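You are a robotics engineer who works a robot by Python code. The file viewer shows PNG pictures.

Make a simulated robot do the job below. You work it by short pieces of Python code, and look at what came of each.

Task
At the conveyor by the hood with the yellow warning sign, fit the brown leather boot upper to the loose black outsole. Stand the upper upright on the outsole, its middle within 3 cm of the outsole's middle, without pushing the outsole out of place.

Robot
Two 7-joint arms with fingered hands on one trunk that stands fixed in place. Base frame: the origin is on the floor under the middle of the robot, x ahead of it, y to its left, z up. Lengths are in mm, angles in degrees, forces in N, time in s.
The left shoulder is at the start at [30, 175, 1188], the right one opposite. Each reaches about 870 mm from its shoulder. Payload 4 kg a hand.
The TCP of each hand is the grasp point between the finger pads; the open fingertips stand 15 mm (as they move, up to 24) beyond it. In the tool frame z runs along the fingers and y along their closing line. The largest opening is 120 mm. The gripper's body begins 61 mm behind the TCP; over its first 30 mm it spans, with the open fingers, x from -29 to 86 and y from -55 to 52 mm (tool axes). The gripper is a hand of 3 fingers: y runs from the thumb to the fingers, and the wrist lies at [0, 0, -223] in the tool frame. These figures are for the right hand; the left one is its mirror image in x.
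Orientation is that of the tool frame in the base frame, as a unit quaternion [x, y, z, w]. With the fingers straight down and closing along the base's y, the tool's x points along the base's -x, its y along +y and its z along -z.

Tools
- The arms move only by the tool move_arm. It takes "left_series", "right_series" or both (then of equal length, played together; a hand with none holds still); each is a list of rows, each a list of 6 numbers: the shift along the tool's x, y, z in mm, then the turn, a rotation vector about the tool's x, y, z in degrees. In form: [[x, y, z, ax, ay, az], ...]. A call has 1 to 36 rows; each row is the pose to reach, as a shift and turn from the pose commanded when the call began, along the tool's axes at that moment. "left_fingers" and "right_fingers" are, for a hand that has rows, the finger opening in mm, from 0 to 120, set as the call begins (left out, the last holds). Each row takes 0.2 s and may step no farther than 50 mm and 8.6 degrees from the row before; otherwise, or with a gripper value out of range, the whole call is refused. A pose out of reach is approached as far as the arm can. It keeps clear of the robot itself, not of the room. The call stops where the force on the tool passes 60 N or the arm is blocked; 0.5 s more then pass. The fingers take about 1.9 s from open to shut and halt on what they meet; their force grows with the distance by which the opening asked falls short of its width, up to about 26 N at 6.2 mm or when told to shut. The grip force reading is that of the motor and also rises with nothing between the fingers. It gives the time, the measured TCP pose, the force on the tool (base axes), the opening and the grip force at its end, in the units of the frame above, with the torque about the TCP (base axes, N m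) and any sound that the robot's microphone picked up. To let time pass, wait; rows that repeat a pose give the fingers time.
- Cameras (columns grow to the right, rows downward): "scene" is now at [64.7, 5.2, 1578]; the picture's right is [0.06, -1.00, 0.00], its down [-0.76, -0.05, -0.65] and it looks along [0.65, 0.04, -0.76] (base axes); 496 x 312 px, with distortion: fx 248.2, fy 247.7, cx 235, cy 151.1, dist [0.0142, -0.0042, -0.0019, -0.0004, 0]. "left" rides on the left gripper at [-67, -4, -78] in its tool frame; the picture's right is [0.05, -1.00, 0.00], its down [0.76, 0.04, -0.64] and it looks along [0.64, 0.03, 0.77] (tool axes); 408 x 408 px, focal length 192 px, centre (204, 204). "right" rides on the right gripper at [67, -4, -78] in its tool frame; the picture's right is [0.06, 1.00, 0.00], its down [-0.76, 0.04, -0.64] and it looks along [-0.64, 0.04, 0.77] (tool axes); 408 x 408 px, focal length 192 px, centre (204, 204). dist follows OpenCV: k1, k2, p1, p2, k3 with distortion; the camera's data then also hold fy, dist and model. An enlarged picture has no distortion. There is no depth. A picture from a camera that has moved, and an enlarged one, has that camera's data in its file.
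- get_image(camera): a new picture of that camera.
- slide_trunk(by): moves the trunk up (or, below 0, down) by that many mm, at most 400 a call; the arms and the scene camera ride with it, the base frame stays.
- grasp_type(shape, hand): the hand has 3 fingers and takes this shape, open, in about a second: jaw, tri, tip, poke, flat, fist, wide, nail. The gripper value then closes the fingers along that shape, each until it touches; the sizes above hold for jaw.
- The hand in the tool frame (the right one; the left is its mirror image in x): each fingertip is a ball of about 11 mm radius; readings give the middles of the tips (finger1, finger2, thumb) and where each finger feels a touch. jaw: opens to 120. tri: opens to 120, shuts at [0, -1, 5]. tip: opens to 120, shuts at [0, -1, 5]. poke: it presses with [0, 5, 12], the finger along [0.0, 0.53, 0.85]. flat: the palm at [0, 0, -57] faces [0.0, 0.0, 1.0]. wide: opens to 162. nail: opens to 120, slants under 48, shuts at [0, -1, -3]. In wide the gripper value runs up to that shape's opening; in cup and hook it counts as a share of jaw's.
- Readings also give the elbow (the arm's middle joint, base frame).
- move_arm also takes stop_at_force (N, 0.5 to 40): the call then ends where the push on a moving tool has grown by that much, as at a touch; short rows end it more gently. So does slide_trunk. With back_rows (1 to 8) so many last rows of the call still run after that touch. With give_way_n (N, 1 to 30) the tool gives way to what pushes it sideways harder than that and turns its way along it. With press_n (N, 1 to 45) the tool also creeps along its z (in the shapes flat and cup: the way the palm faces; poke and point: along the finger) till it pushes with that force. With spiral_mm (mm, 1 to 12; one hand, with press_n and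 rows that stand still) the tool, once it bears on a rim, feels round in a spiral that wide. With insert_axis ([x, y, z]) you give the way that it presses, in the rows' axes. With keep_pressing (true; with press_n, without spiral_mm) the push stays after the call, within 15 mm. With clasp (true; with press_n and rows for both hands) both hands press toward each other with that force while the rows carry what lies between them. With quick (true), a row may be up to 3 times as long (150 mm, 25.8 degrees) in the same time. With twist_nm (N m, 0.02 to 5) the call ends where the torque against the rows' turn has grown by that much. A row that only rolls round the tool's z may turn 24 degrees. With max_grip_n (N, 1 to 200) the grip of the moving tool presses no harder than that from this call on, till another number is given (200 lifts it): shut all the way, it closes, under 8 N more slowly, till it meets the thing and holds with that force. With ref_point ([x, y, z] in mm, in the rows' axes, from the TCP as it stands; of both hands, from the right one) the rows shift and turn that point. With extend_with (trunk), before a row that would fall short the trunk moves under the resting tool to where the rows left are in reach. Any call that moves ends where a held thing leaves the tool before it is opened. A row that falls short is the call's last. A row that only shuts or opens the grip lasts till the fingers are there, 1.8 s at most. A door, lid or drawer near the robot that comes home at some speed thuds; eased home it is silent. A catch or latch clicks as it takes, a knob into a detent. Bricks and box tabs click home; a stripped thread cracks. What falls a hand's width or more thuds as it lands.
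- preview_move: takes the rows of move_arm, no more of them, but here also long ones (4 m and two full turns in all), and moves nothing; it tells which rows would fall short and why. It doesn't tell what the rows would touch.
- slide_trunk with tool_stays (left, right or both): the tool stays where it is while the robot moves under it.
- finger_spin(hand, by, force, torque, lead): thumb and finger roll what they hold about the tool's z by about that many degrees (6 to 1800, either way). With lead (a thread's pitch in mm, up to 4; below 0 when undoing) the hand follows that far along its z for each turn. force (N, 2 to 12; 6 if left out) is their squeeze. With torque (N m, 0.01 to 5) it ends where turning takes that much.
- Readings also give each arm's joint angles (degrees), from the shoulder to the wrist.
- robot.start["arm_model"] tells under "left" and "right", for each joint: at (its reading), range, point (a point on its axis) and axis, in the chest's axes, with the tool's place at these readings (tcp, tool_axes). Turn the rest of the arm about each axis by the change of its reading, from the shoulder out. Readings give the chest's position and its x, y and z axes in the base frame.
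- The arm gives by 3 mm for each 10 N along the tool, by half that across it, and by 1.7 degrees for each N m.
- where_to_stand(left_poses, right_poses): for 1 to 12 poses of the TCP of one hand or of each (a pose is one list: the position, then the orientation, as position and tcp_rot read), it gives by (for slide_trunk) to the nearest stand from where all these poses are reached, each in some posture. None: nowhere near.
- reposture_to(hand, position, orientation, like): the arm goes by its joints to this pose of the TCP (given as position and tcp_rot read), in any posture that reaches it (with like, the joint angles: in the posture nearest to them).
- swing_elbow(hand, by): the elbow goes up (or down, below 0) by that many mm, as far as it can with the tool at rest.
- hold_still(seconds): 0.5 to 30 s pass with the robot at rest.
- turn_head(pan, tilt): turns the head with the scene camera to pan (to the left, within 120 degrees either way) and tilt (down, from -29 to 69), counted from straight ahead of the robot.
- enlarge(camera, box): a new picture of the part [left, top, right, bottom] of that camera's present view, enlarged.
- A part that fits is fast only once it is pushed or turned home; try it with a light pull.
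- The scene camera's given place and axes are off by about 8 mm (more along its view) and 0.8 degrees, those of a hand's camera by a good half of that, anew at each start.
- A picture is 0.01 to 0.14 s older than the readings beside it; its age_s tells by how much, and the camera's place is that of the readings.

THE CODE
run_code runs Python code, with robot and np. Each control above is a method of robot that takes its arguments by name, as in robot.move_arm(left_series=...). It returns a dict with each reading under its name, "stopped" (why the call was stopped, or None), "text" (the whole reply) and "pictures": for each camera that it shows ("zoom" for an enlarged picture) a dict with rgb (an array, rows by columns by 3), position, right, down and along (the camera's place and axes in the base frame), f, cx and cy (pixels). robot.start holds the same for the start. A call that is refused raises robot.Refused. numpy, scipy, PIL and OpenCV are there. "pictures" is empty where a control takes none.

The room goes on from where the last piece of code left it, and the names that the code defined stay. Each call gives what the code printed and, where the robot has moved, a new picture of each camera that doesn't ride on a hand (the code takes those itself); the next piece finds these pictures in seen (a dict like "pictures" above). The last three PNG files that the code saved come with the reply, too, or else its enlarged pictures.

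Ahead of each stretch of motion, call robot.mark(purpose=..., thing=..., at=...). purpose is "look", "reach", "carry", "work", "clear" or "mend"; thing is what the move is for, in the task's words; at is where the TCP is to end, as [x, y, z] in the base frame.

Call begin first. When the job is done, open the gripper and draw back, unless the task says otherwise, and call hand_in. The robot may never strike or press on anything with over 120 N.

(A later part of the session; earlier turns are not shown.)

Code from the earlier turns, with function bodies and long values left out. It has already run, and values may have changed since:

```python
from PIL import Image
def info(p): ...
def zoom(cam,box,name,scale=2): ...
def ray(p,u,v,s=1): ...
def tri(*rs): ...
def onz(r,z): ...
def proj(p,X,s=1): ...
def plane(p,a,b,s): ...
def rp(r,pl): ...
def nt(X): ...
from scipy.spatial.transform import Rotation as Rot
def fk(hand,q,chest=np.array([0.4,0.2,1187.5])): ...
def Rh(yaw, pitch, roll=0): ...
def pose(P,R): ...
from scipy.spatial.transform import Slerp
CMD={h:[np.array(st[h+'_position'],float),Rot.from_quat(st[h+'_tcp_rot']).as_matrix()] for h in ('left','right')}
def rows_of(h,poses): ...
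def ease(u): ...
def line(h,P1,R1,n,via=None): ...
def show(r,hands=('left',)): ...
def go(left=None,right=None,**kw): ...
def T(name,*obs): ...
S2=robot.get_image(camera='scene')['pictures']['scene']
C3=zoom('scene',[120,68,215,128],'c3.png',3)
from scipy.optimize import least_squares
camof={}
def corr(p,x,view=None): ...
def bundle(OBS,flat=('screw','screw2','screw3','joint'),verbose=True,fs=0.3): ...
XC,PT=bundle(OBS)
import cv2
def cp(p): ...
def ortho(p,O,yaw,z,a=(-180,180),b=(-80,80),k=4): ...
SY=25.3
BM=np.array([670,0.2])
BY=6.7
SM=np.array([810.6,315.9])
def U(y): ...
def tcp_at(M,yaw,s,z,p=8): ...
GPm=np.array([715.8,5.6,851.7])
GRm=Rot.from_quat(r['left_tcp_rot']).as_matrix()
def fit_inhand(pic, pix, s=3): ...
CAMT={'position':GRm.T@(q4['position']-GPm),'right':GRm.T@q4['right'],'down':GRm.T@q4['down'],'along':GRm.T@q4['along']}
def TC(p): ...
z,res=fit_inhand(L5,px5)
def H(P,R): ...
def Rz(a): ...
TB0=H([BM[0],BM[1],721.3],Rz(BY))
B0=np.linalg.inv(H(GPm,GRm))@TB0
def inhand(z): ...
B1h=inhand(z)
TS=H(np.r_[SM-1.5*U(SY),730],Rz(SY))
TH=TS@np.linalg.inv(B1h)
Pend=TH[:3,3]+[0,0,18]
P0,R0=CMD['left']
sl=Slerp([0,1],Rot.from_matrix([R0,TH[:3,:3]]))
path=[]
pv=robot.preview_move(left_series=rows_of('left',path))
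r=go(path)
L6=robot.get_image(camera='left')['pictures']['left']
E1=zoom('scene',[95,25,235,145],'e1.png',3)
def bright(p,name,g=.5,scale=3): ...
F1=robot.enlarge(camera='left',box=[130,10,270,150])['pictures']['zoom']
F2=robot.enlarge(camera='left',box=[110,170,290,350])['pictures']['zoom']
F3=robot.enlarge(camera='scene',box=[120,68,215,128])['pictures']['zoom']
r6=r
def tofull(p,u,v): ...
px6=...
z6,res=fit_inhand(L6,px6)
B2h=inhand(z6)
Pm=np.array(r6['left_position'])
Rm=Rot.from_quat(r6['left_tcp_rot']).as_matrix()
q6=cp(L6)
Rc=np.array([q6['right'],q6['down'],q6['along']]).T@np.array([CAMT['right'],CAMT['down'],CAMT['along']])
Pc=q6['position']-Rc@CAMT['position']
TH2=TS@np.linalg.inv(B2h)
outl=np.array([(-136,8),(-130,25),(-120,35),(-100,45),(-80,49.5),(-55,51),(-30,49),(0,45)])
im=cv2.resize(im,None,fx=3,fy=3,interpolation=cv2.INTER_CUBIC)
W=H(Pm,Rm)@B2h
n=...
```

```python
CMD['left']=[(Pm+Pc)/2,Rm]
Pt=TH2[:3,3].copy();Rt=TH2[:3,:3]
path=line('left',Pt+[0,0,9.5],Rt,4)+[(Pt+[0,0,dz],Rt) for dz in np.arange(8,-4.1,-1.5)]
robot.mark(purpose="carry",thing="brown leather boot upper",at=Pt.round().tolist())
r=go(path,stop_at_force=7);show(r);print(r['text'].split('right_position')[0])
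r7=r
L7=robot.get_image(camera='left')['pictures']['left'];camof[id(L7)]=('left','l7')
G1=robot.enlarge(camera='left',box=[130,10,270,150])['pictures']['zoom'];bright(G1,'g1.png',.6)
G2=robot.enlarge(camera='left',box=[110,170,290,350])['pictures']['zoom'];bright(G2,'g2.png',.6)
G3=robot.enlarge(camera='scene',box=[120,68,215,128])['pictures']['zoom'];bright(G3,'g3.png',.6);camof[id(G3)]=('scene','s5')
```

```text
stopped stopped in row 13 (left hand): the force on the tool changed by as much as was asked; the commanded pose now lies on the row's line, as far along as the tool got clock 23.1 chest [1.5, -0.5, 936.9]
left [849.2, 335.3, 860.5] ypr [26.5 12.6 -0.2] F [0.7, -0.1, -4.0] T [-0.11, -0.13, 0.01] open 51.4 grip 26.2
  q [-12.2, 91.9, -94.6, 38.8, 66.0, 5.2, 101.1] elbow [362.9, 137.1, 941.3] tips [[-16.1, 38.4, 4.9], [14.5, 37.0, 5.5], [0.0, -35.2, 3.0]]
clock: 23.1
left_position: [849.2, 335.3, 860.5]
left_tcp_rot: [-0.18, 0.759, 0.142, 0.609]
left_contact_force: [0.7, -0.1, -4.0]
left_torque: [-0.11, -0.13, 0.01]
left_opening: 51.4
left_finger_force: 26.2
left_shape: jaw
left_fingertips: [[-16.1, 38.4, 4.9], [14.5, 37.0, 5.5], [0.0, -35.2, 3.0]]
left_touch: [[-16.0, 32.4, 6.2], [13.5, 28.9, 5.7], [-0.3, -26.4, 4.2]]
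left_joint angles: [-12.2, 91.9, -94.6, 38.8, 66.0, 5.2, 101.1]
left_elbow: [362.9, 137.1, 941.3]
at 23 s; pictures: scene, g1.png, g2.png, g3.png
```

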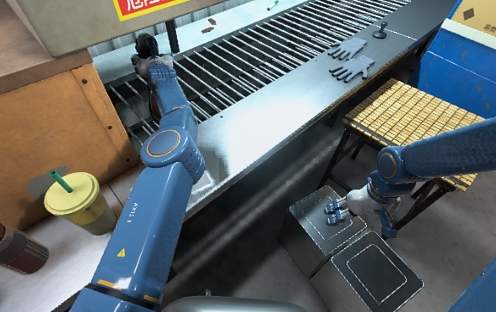

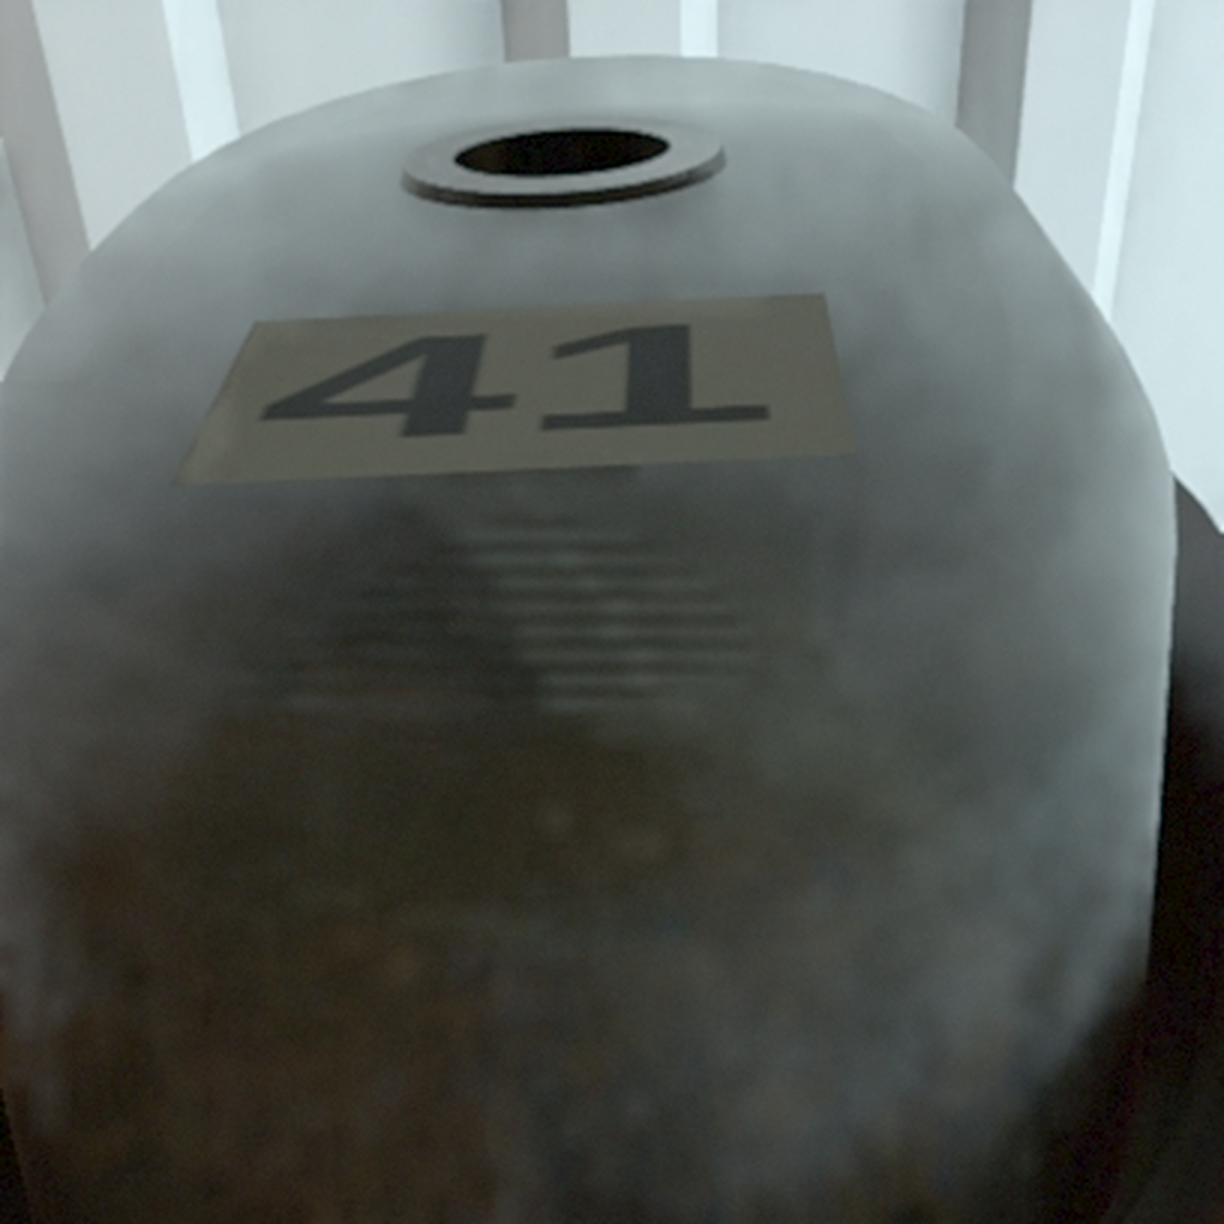

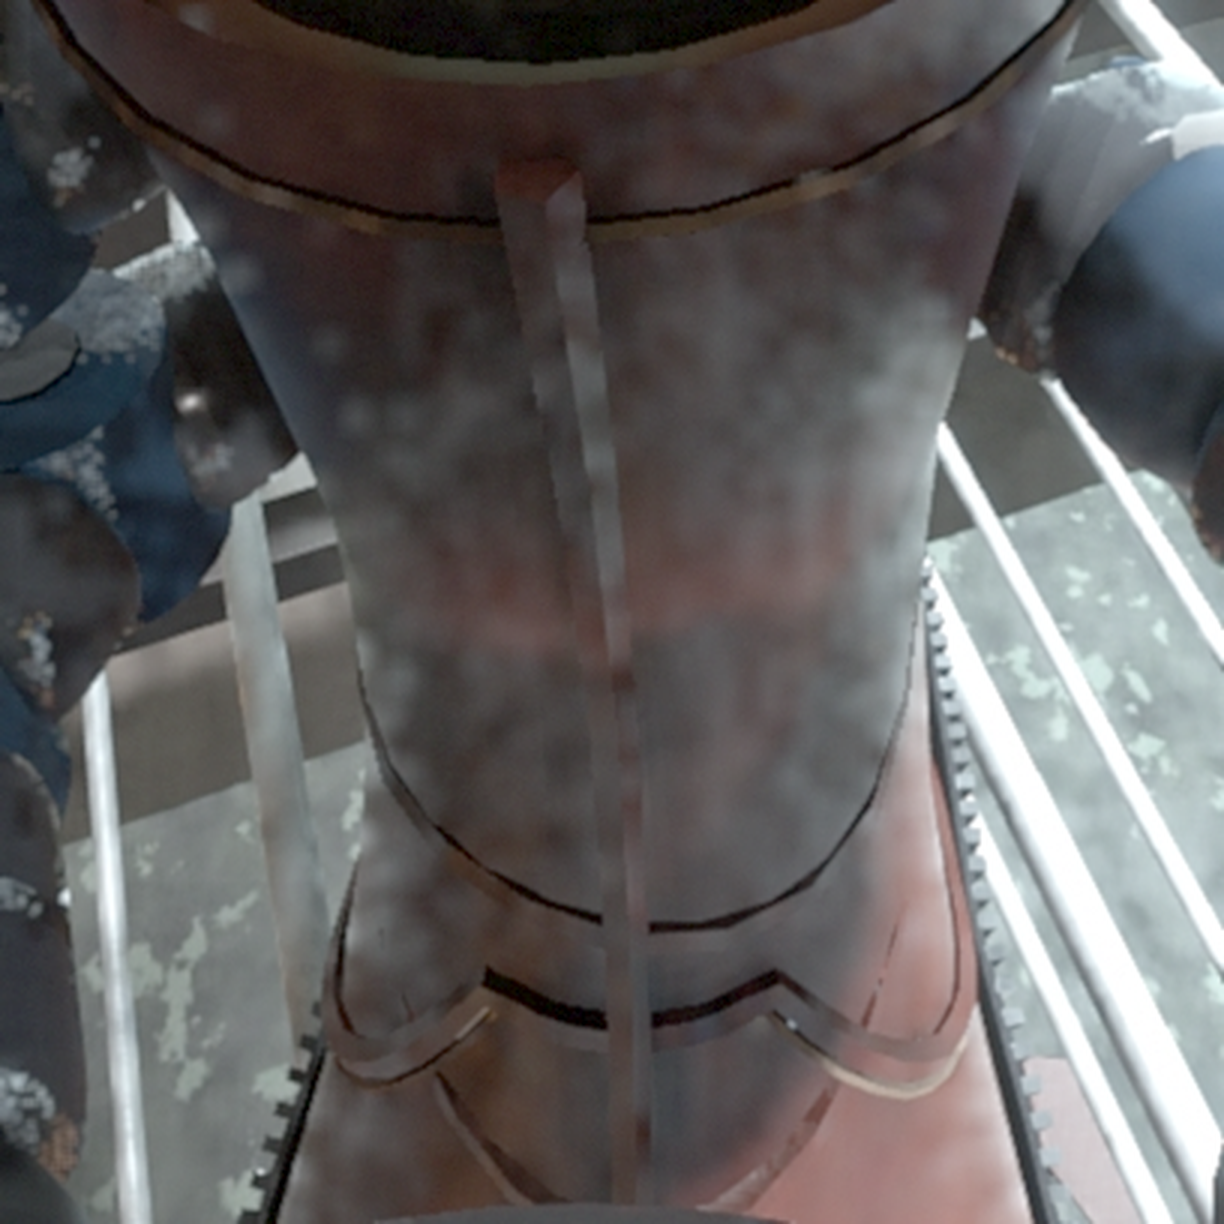

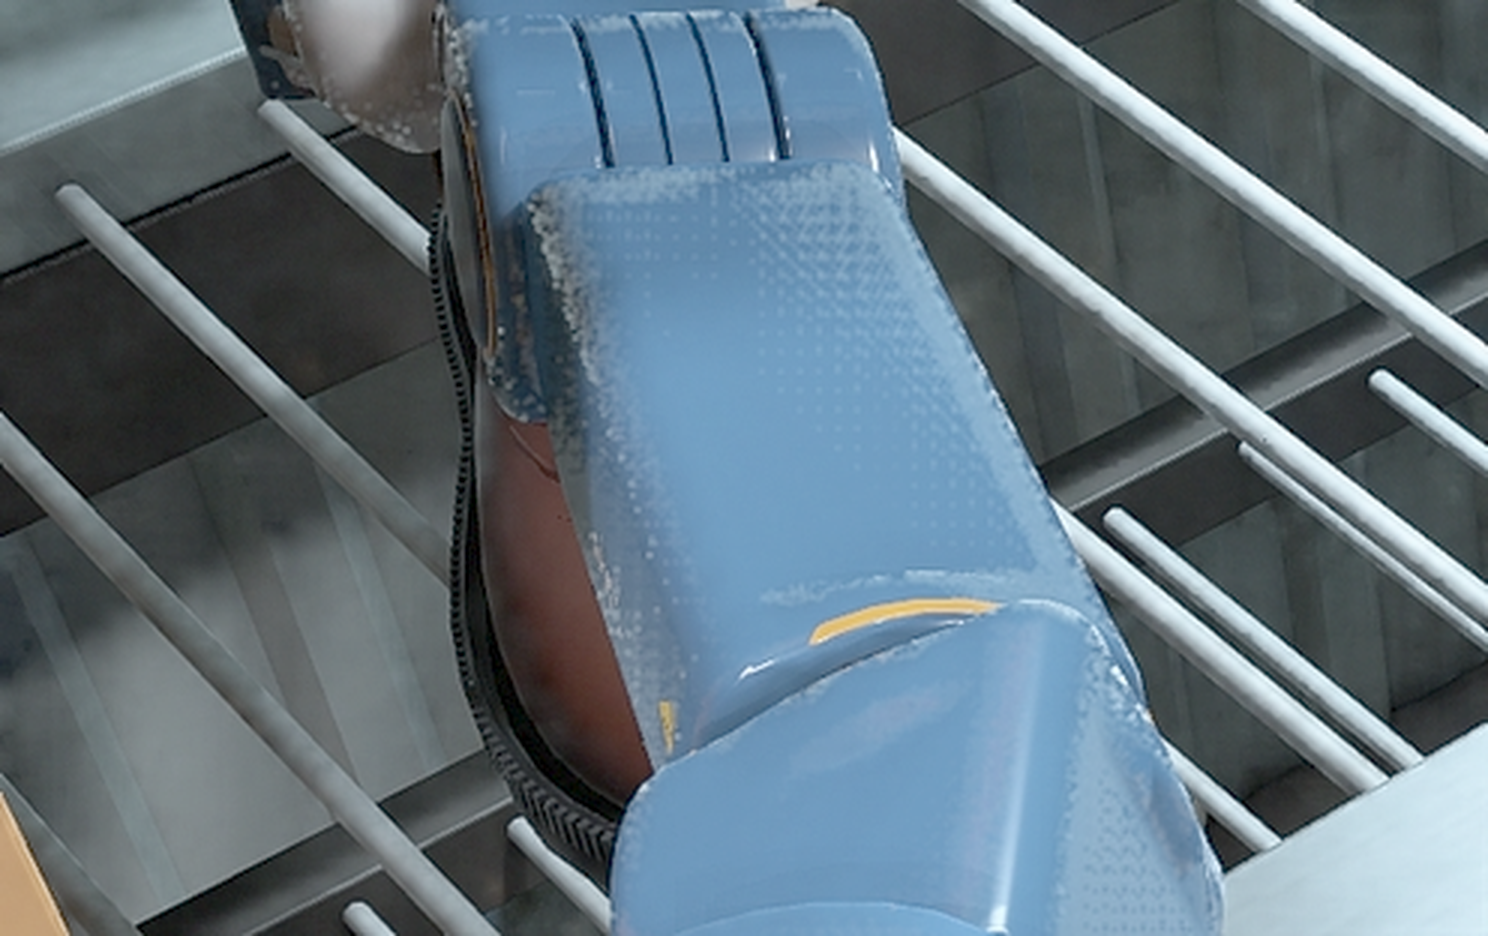

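```python
P0,R0=CMD['left'];P0=P0.copy()
Pend=np.array([620,130,905.])
hold=[(P0+[0,0,-0.5],R0)]*4
path=hold+line('left',Pend,Rh(20,12),15,via=np.r_[P0[:2]-150*U(SY),875])
pv=robot.preview_move(left_series=rows_of('left',path));print(pv['text'].split('left fingertips')[0])
assert 'every row is in reach' in pv['text']
robot.mark(purpose="clear",thing="brown leather boot upper",at=Pend.tolist())
r=go(path,left_fingers=110);show(r);print([l for l in r['text'].split('\n') if 'sound' in l.lower() or 'hear' in l.lower()])
L8=robot.get_image(camera='left')['pictures']['left'];camof[id(L8)]=('left','l8')
H1=robot.enlarge(camera='left',box=[50,40,260,250])['pictures']['zoom'];bright(H1,'h1.png',.6);camof[id(H1)]=('left','l8')
H2=robot.enlarge(camera='scene',box=[100,30,220,132])['pictures']['zoom'];bright(H2,'h2.png',.6);camof[id(H2)]=('scene','s6')
```

```text
every row is in reach

stopped None clock 29.6 chest [-0.5, 0.3, 934.8]
left [621.3, 131.3, 904.7] ypr [20.1 11.8  0.4] F [-0.7, -0.1, 0.4] T [0.01, 0.0, -0.01] open 110.4 grip 0.1
  q [-58.0, 55.4, -53.7, 115.3, 45.1, -40.3, 85.4] elbow [206.1, 20.6, 1175.9] tips [[-16.4, 64.9, 5.2], [14.8, 65.8, 4.6], [0.6, -67.6, 4.1]]
[]
at 30 s; pictures: scene, h1.png, h2.png
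```

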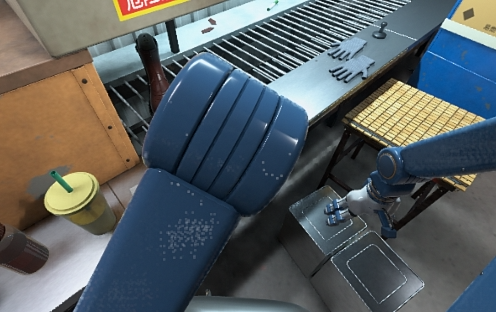

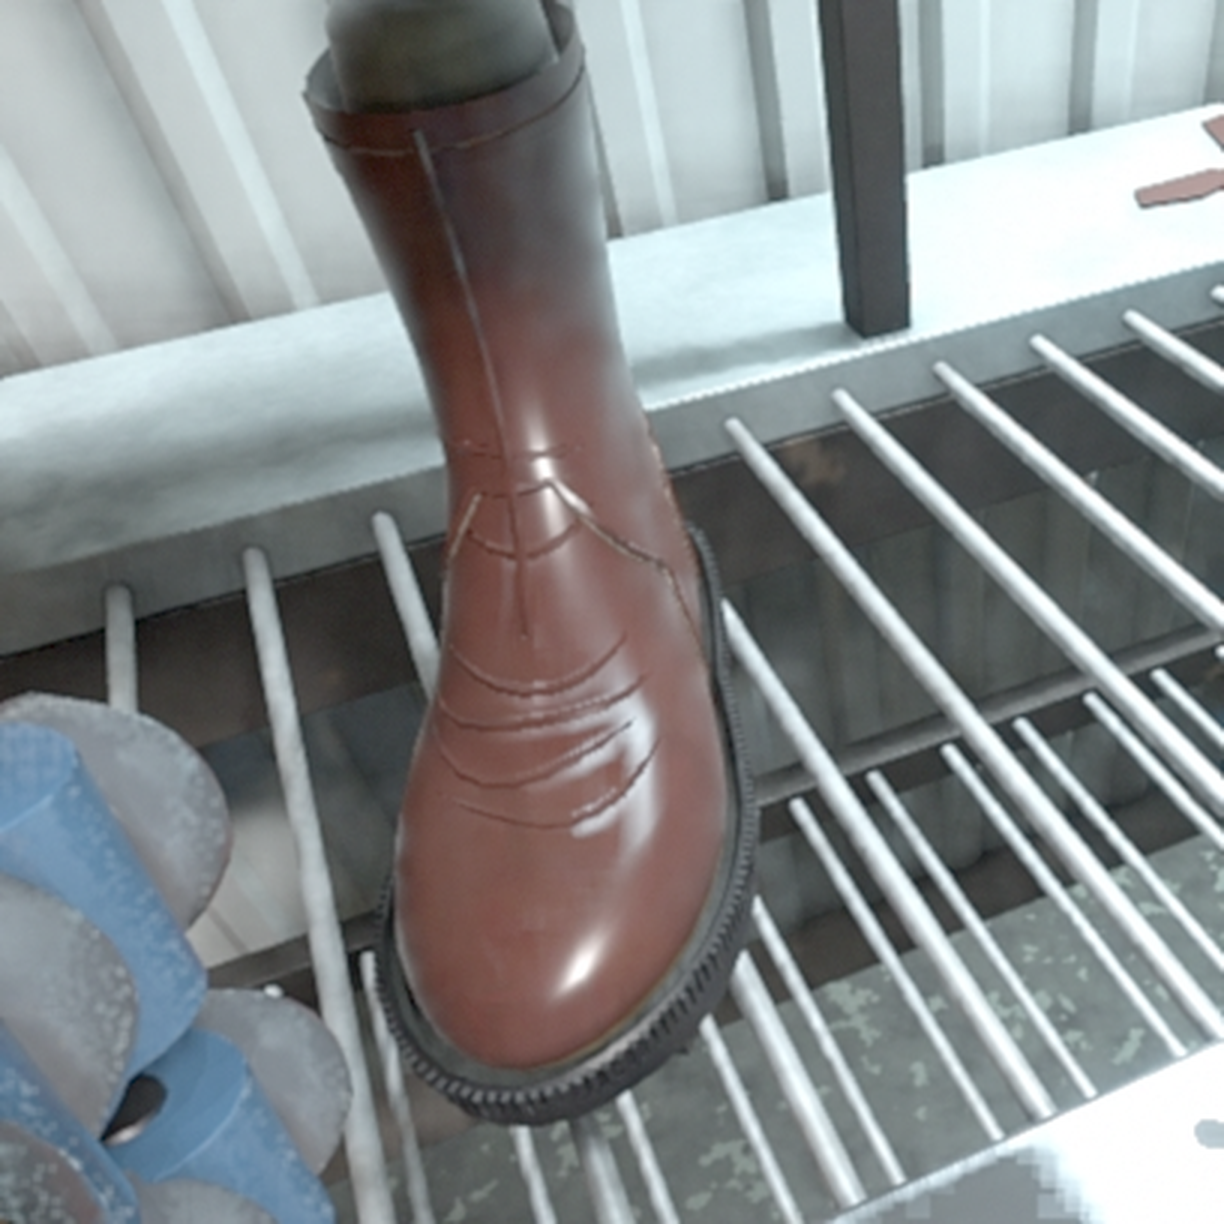

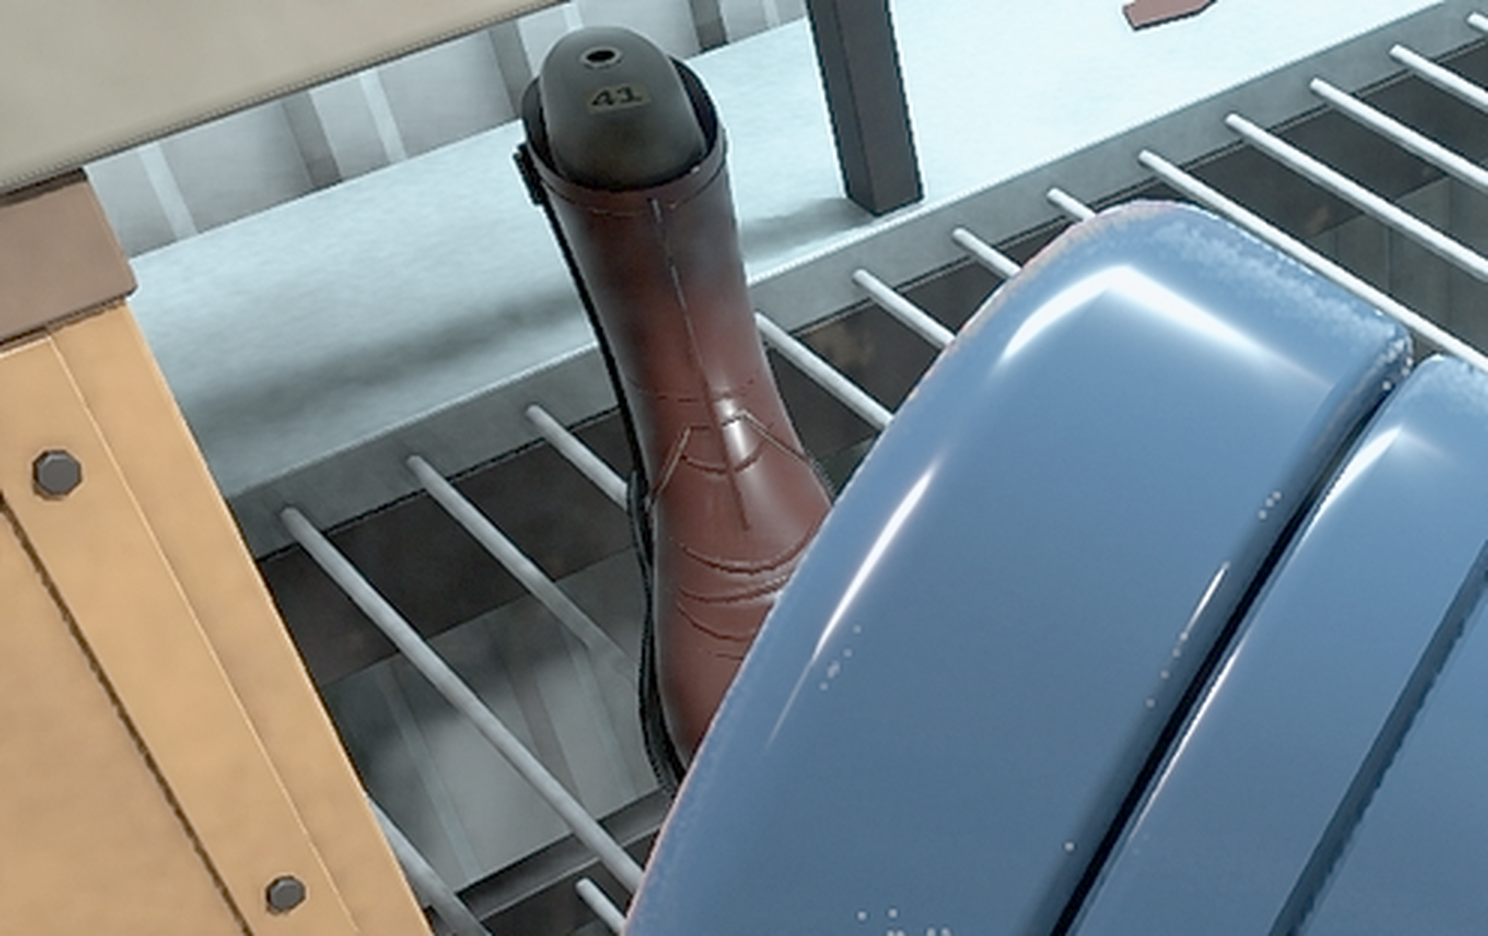

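```python
ob=[(H2,'hole',600,56),(H2,'label',617,97),(H2,'collar',657,212),(H2,'crease6',716,400),(H2,'crease5',731,470),(H2,'seamend',746,528),
    (H1,'collar',424,151),(H1,'crease6',507,456),(H1,'crease5',519,555),(H1,'seamend',527,641)]
iB=np.linalg.inv(TB0);TSo=H(np.r_[SM,730],Rz(SY))
def f(z):
    W=TSo@H(z[:3],Rot.from_rotvec(np.radians(z[3:])).as_matrix())@iB
    return np.concatenate([proj(cp(p),(W@np.r_[PT[n],1])[:3],3)-[u,v] for p,n,u,v in ob])
o=least_squares(f,np.zeros(6));print('offset mm, tilt/yaw deg',o.x.round(1),o.fun.round(0))
Image.fromarray(np.vstack([ortho(C3,SM,SY,733),ortho(H1,SM,SY,733)])).save('o4.png')
S9=robot.get_image(camera='scene')['pictures']['scene']
Image.fromarray(np.hstack([S2['rgb'][:,:250],S9['rgb'][:,:250]])).resize((1500,936),Image.LANCZOS).save('cmp.png')
```

```text
offset mm, tilt/yaw deg [-2.8  2.2 -0.8  0.9 -0.5  0.7] [ 2.  2.  2.  3. -0.  1. -9.  1. -3. -0.  2.  8. -1. -4. -0. -2.  0. -5.
  6.  1.]
at 30 s; pictures: o4.png, cmp.png
```

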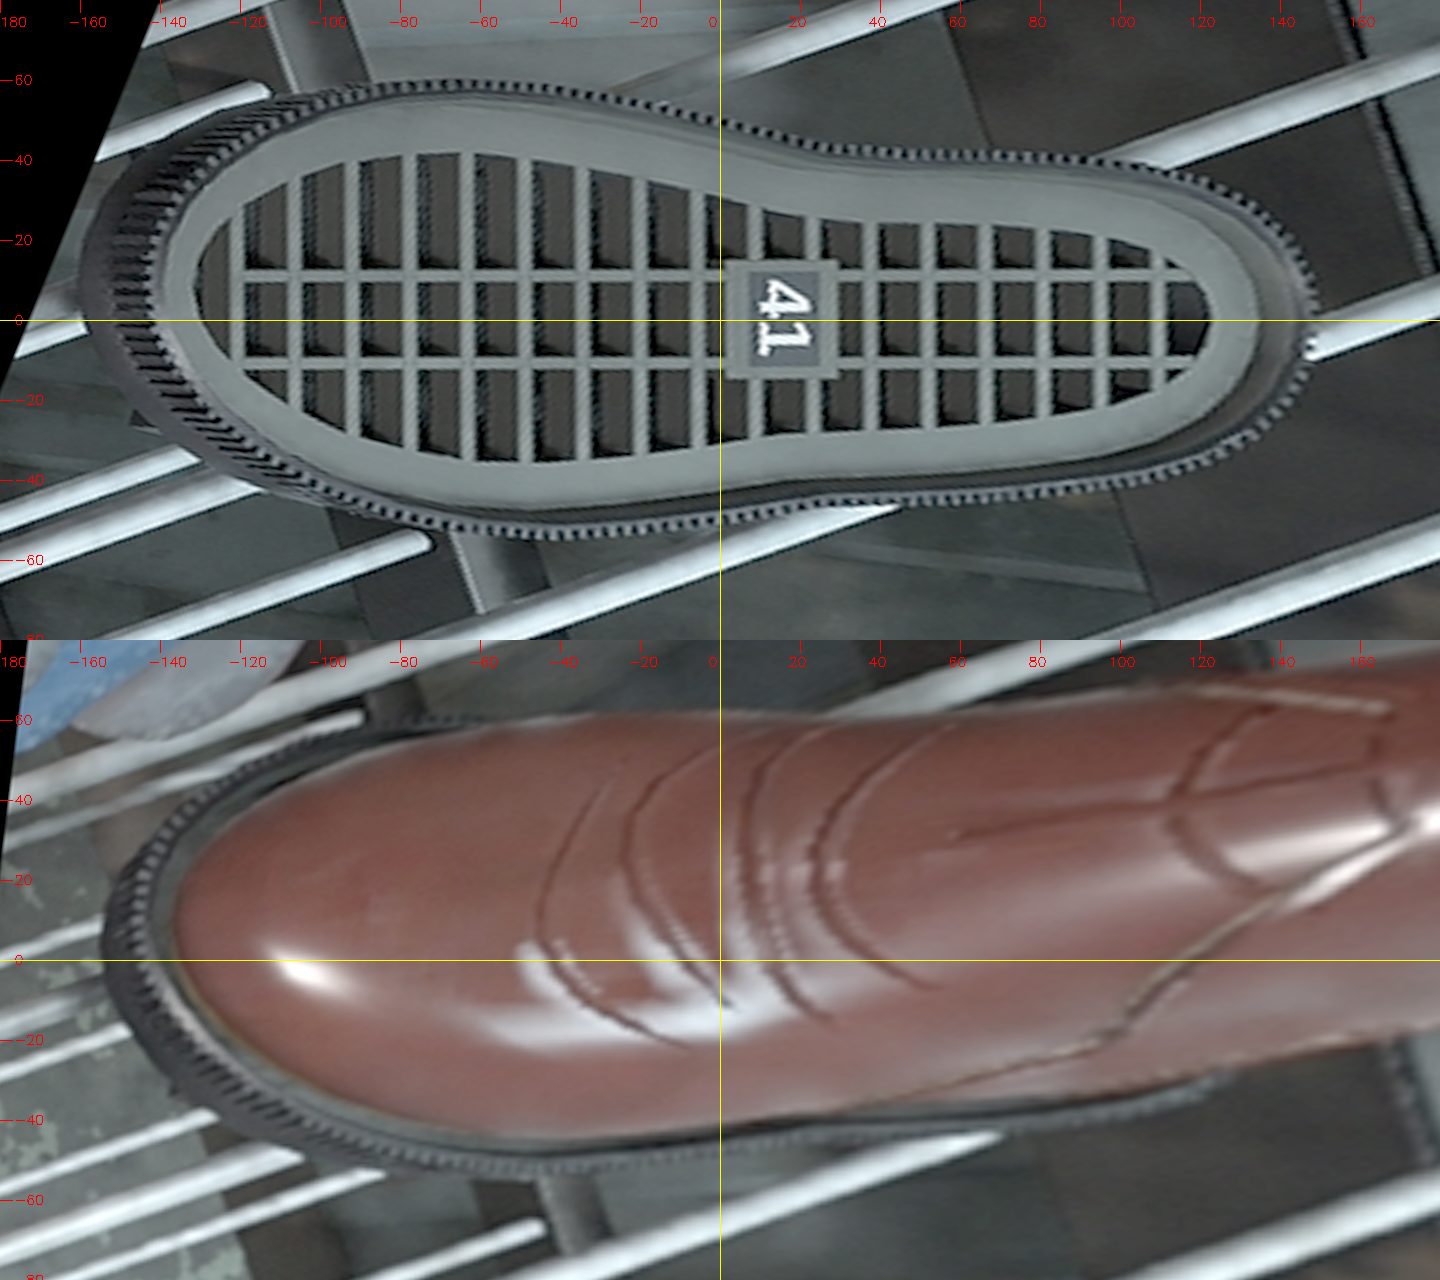

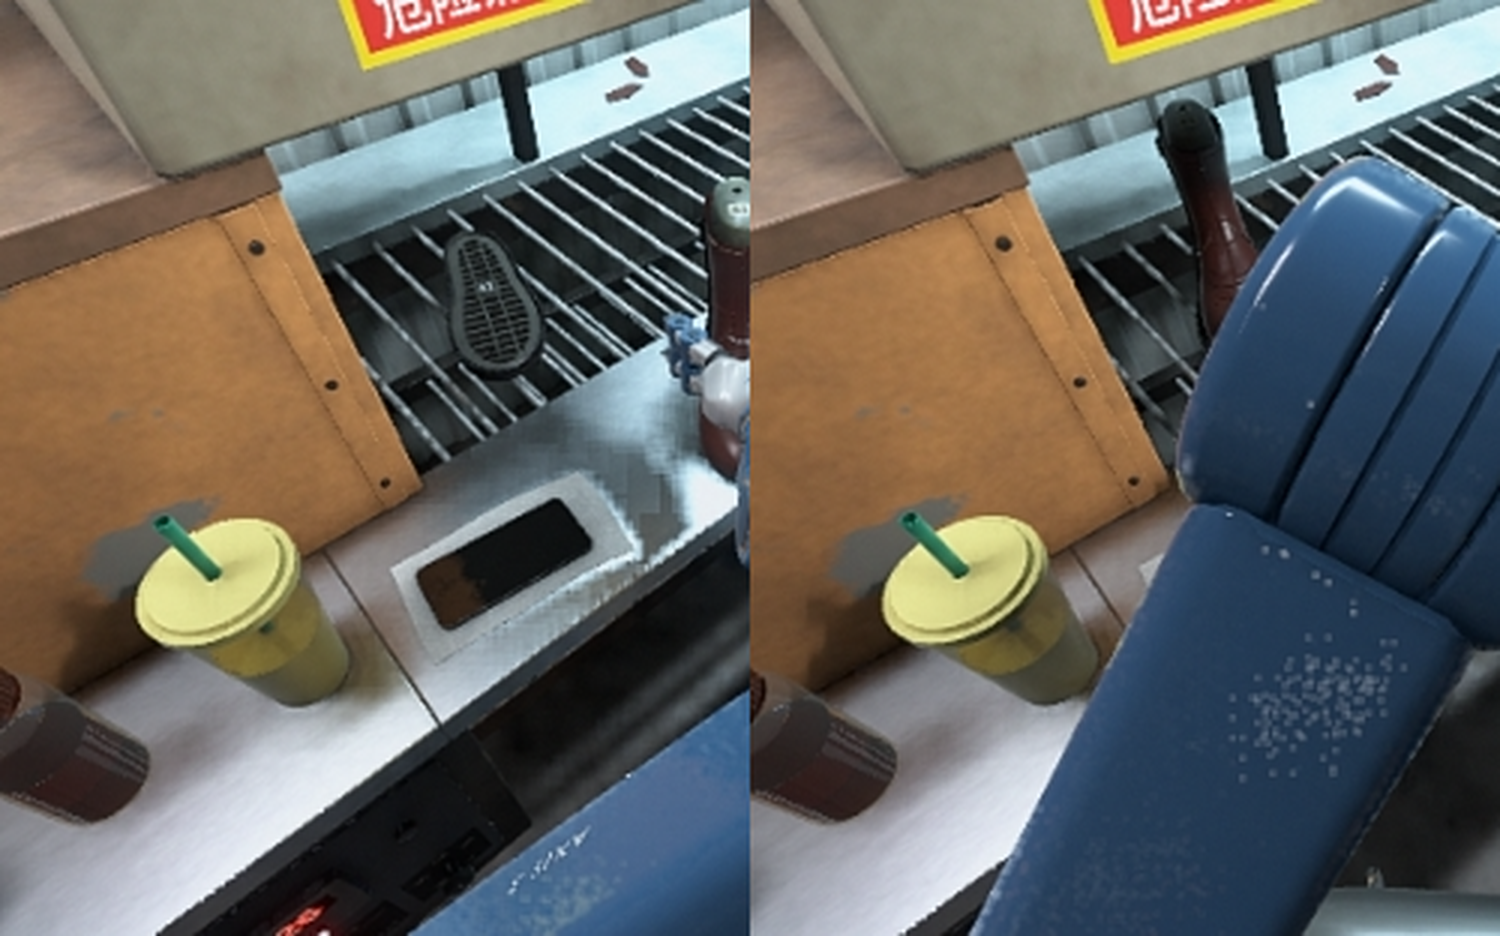

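Request:
hand_in()

```text
Handed in.
```

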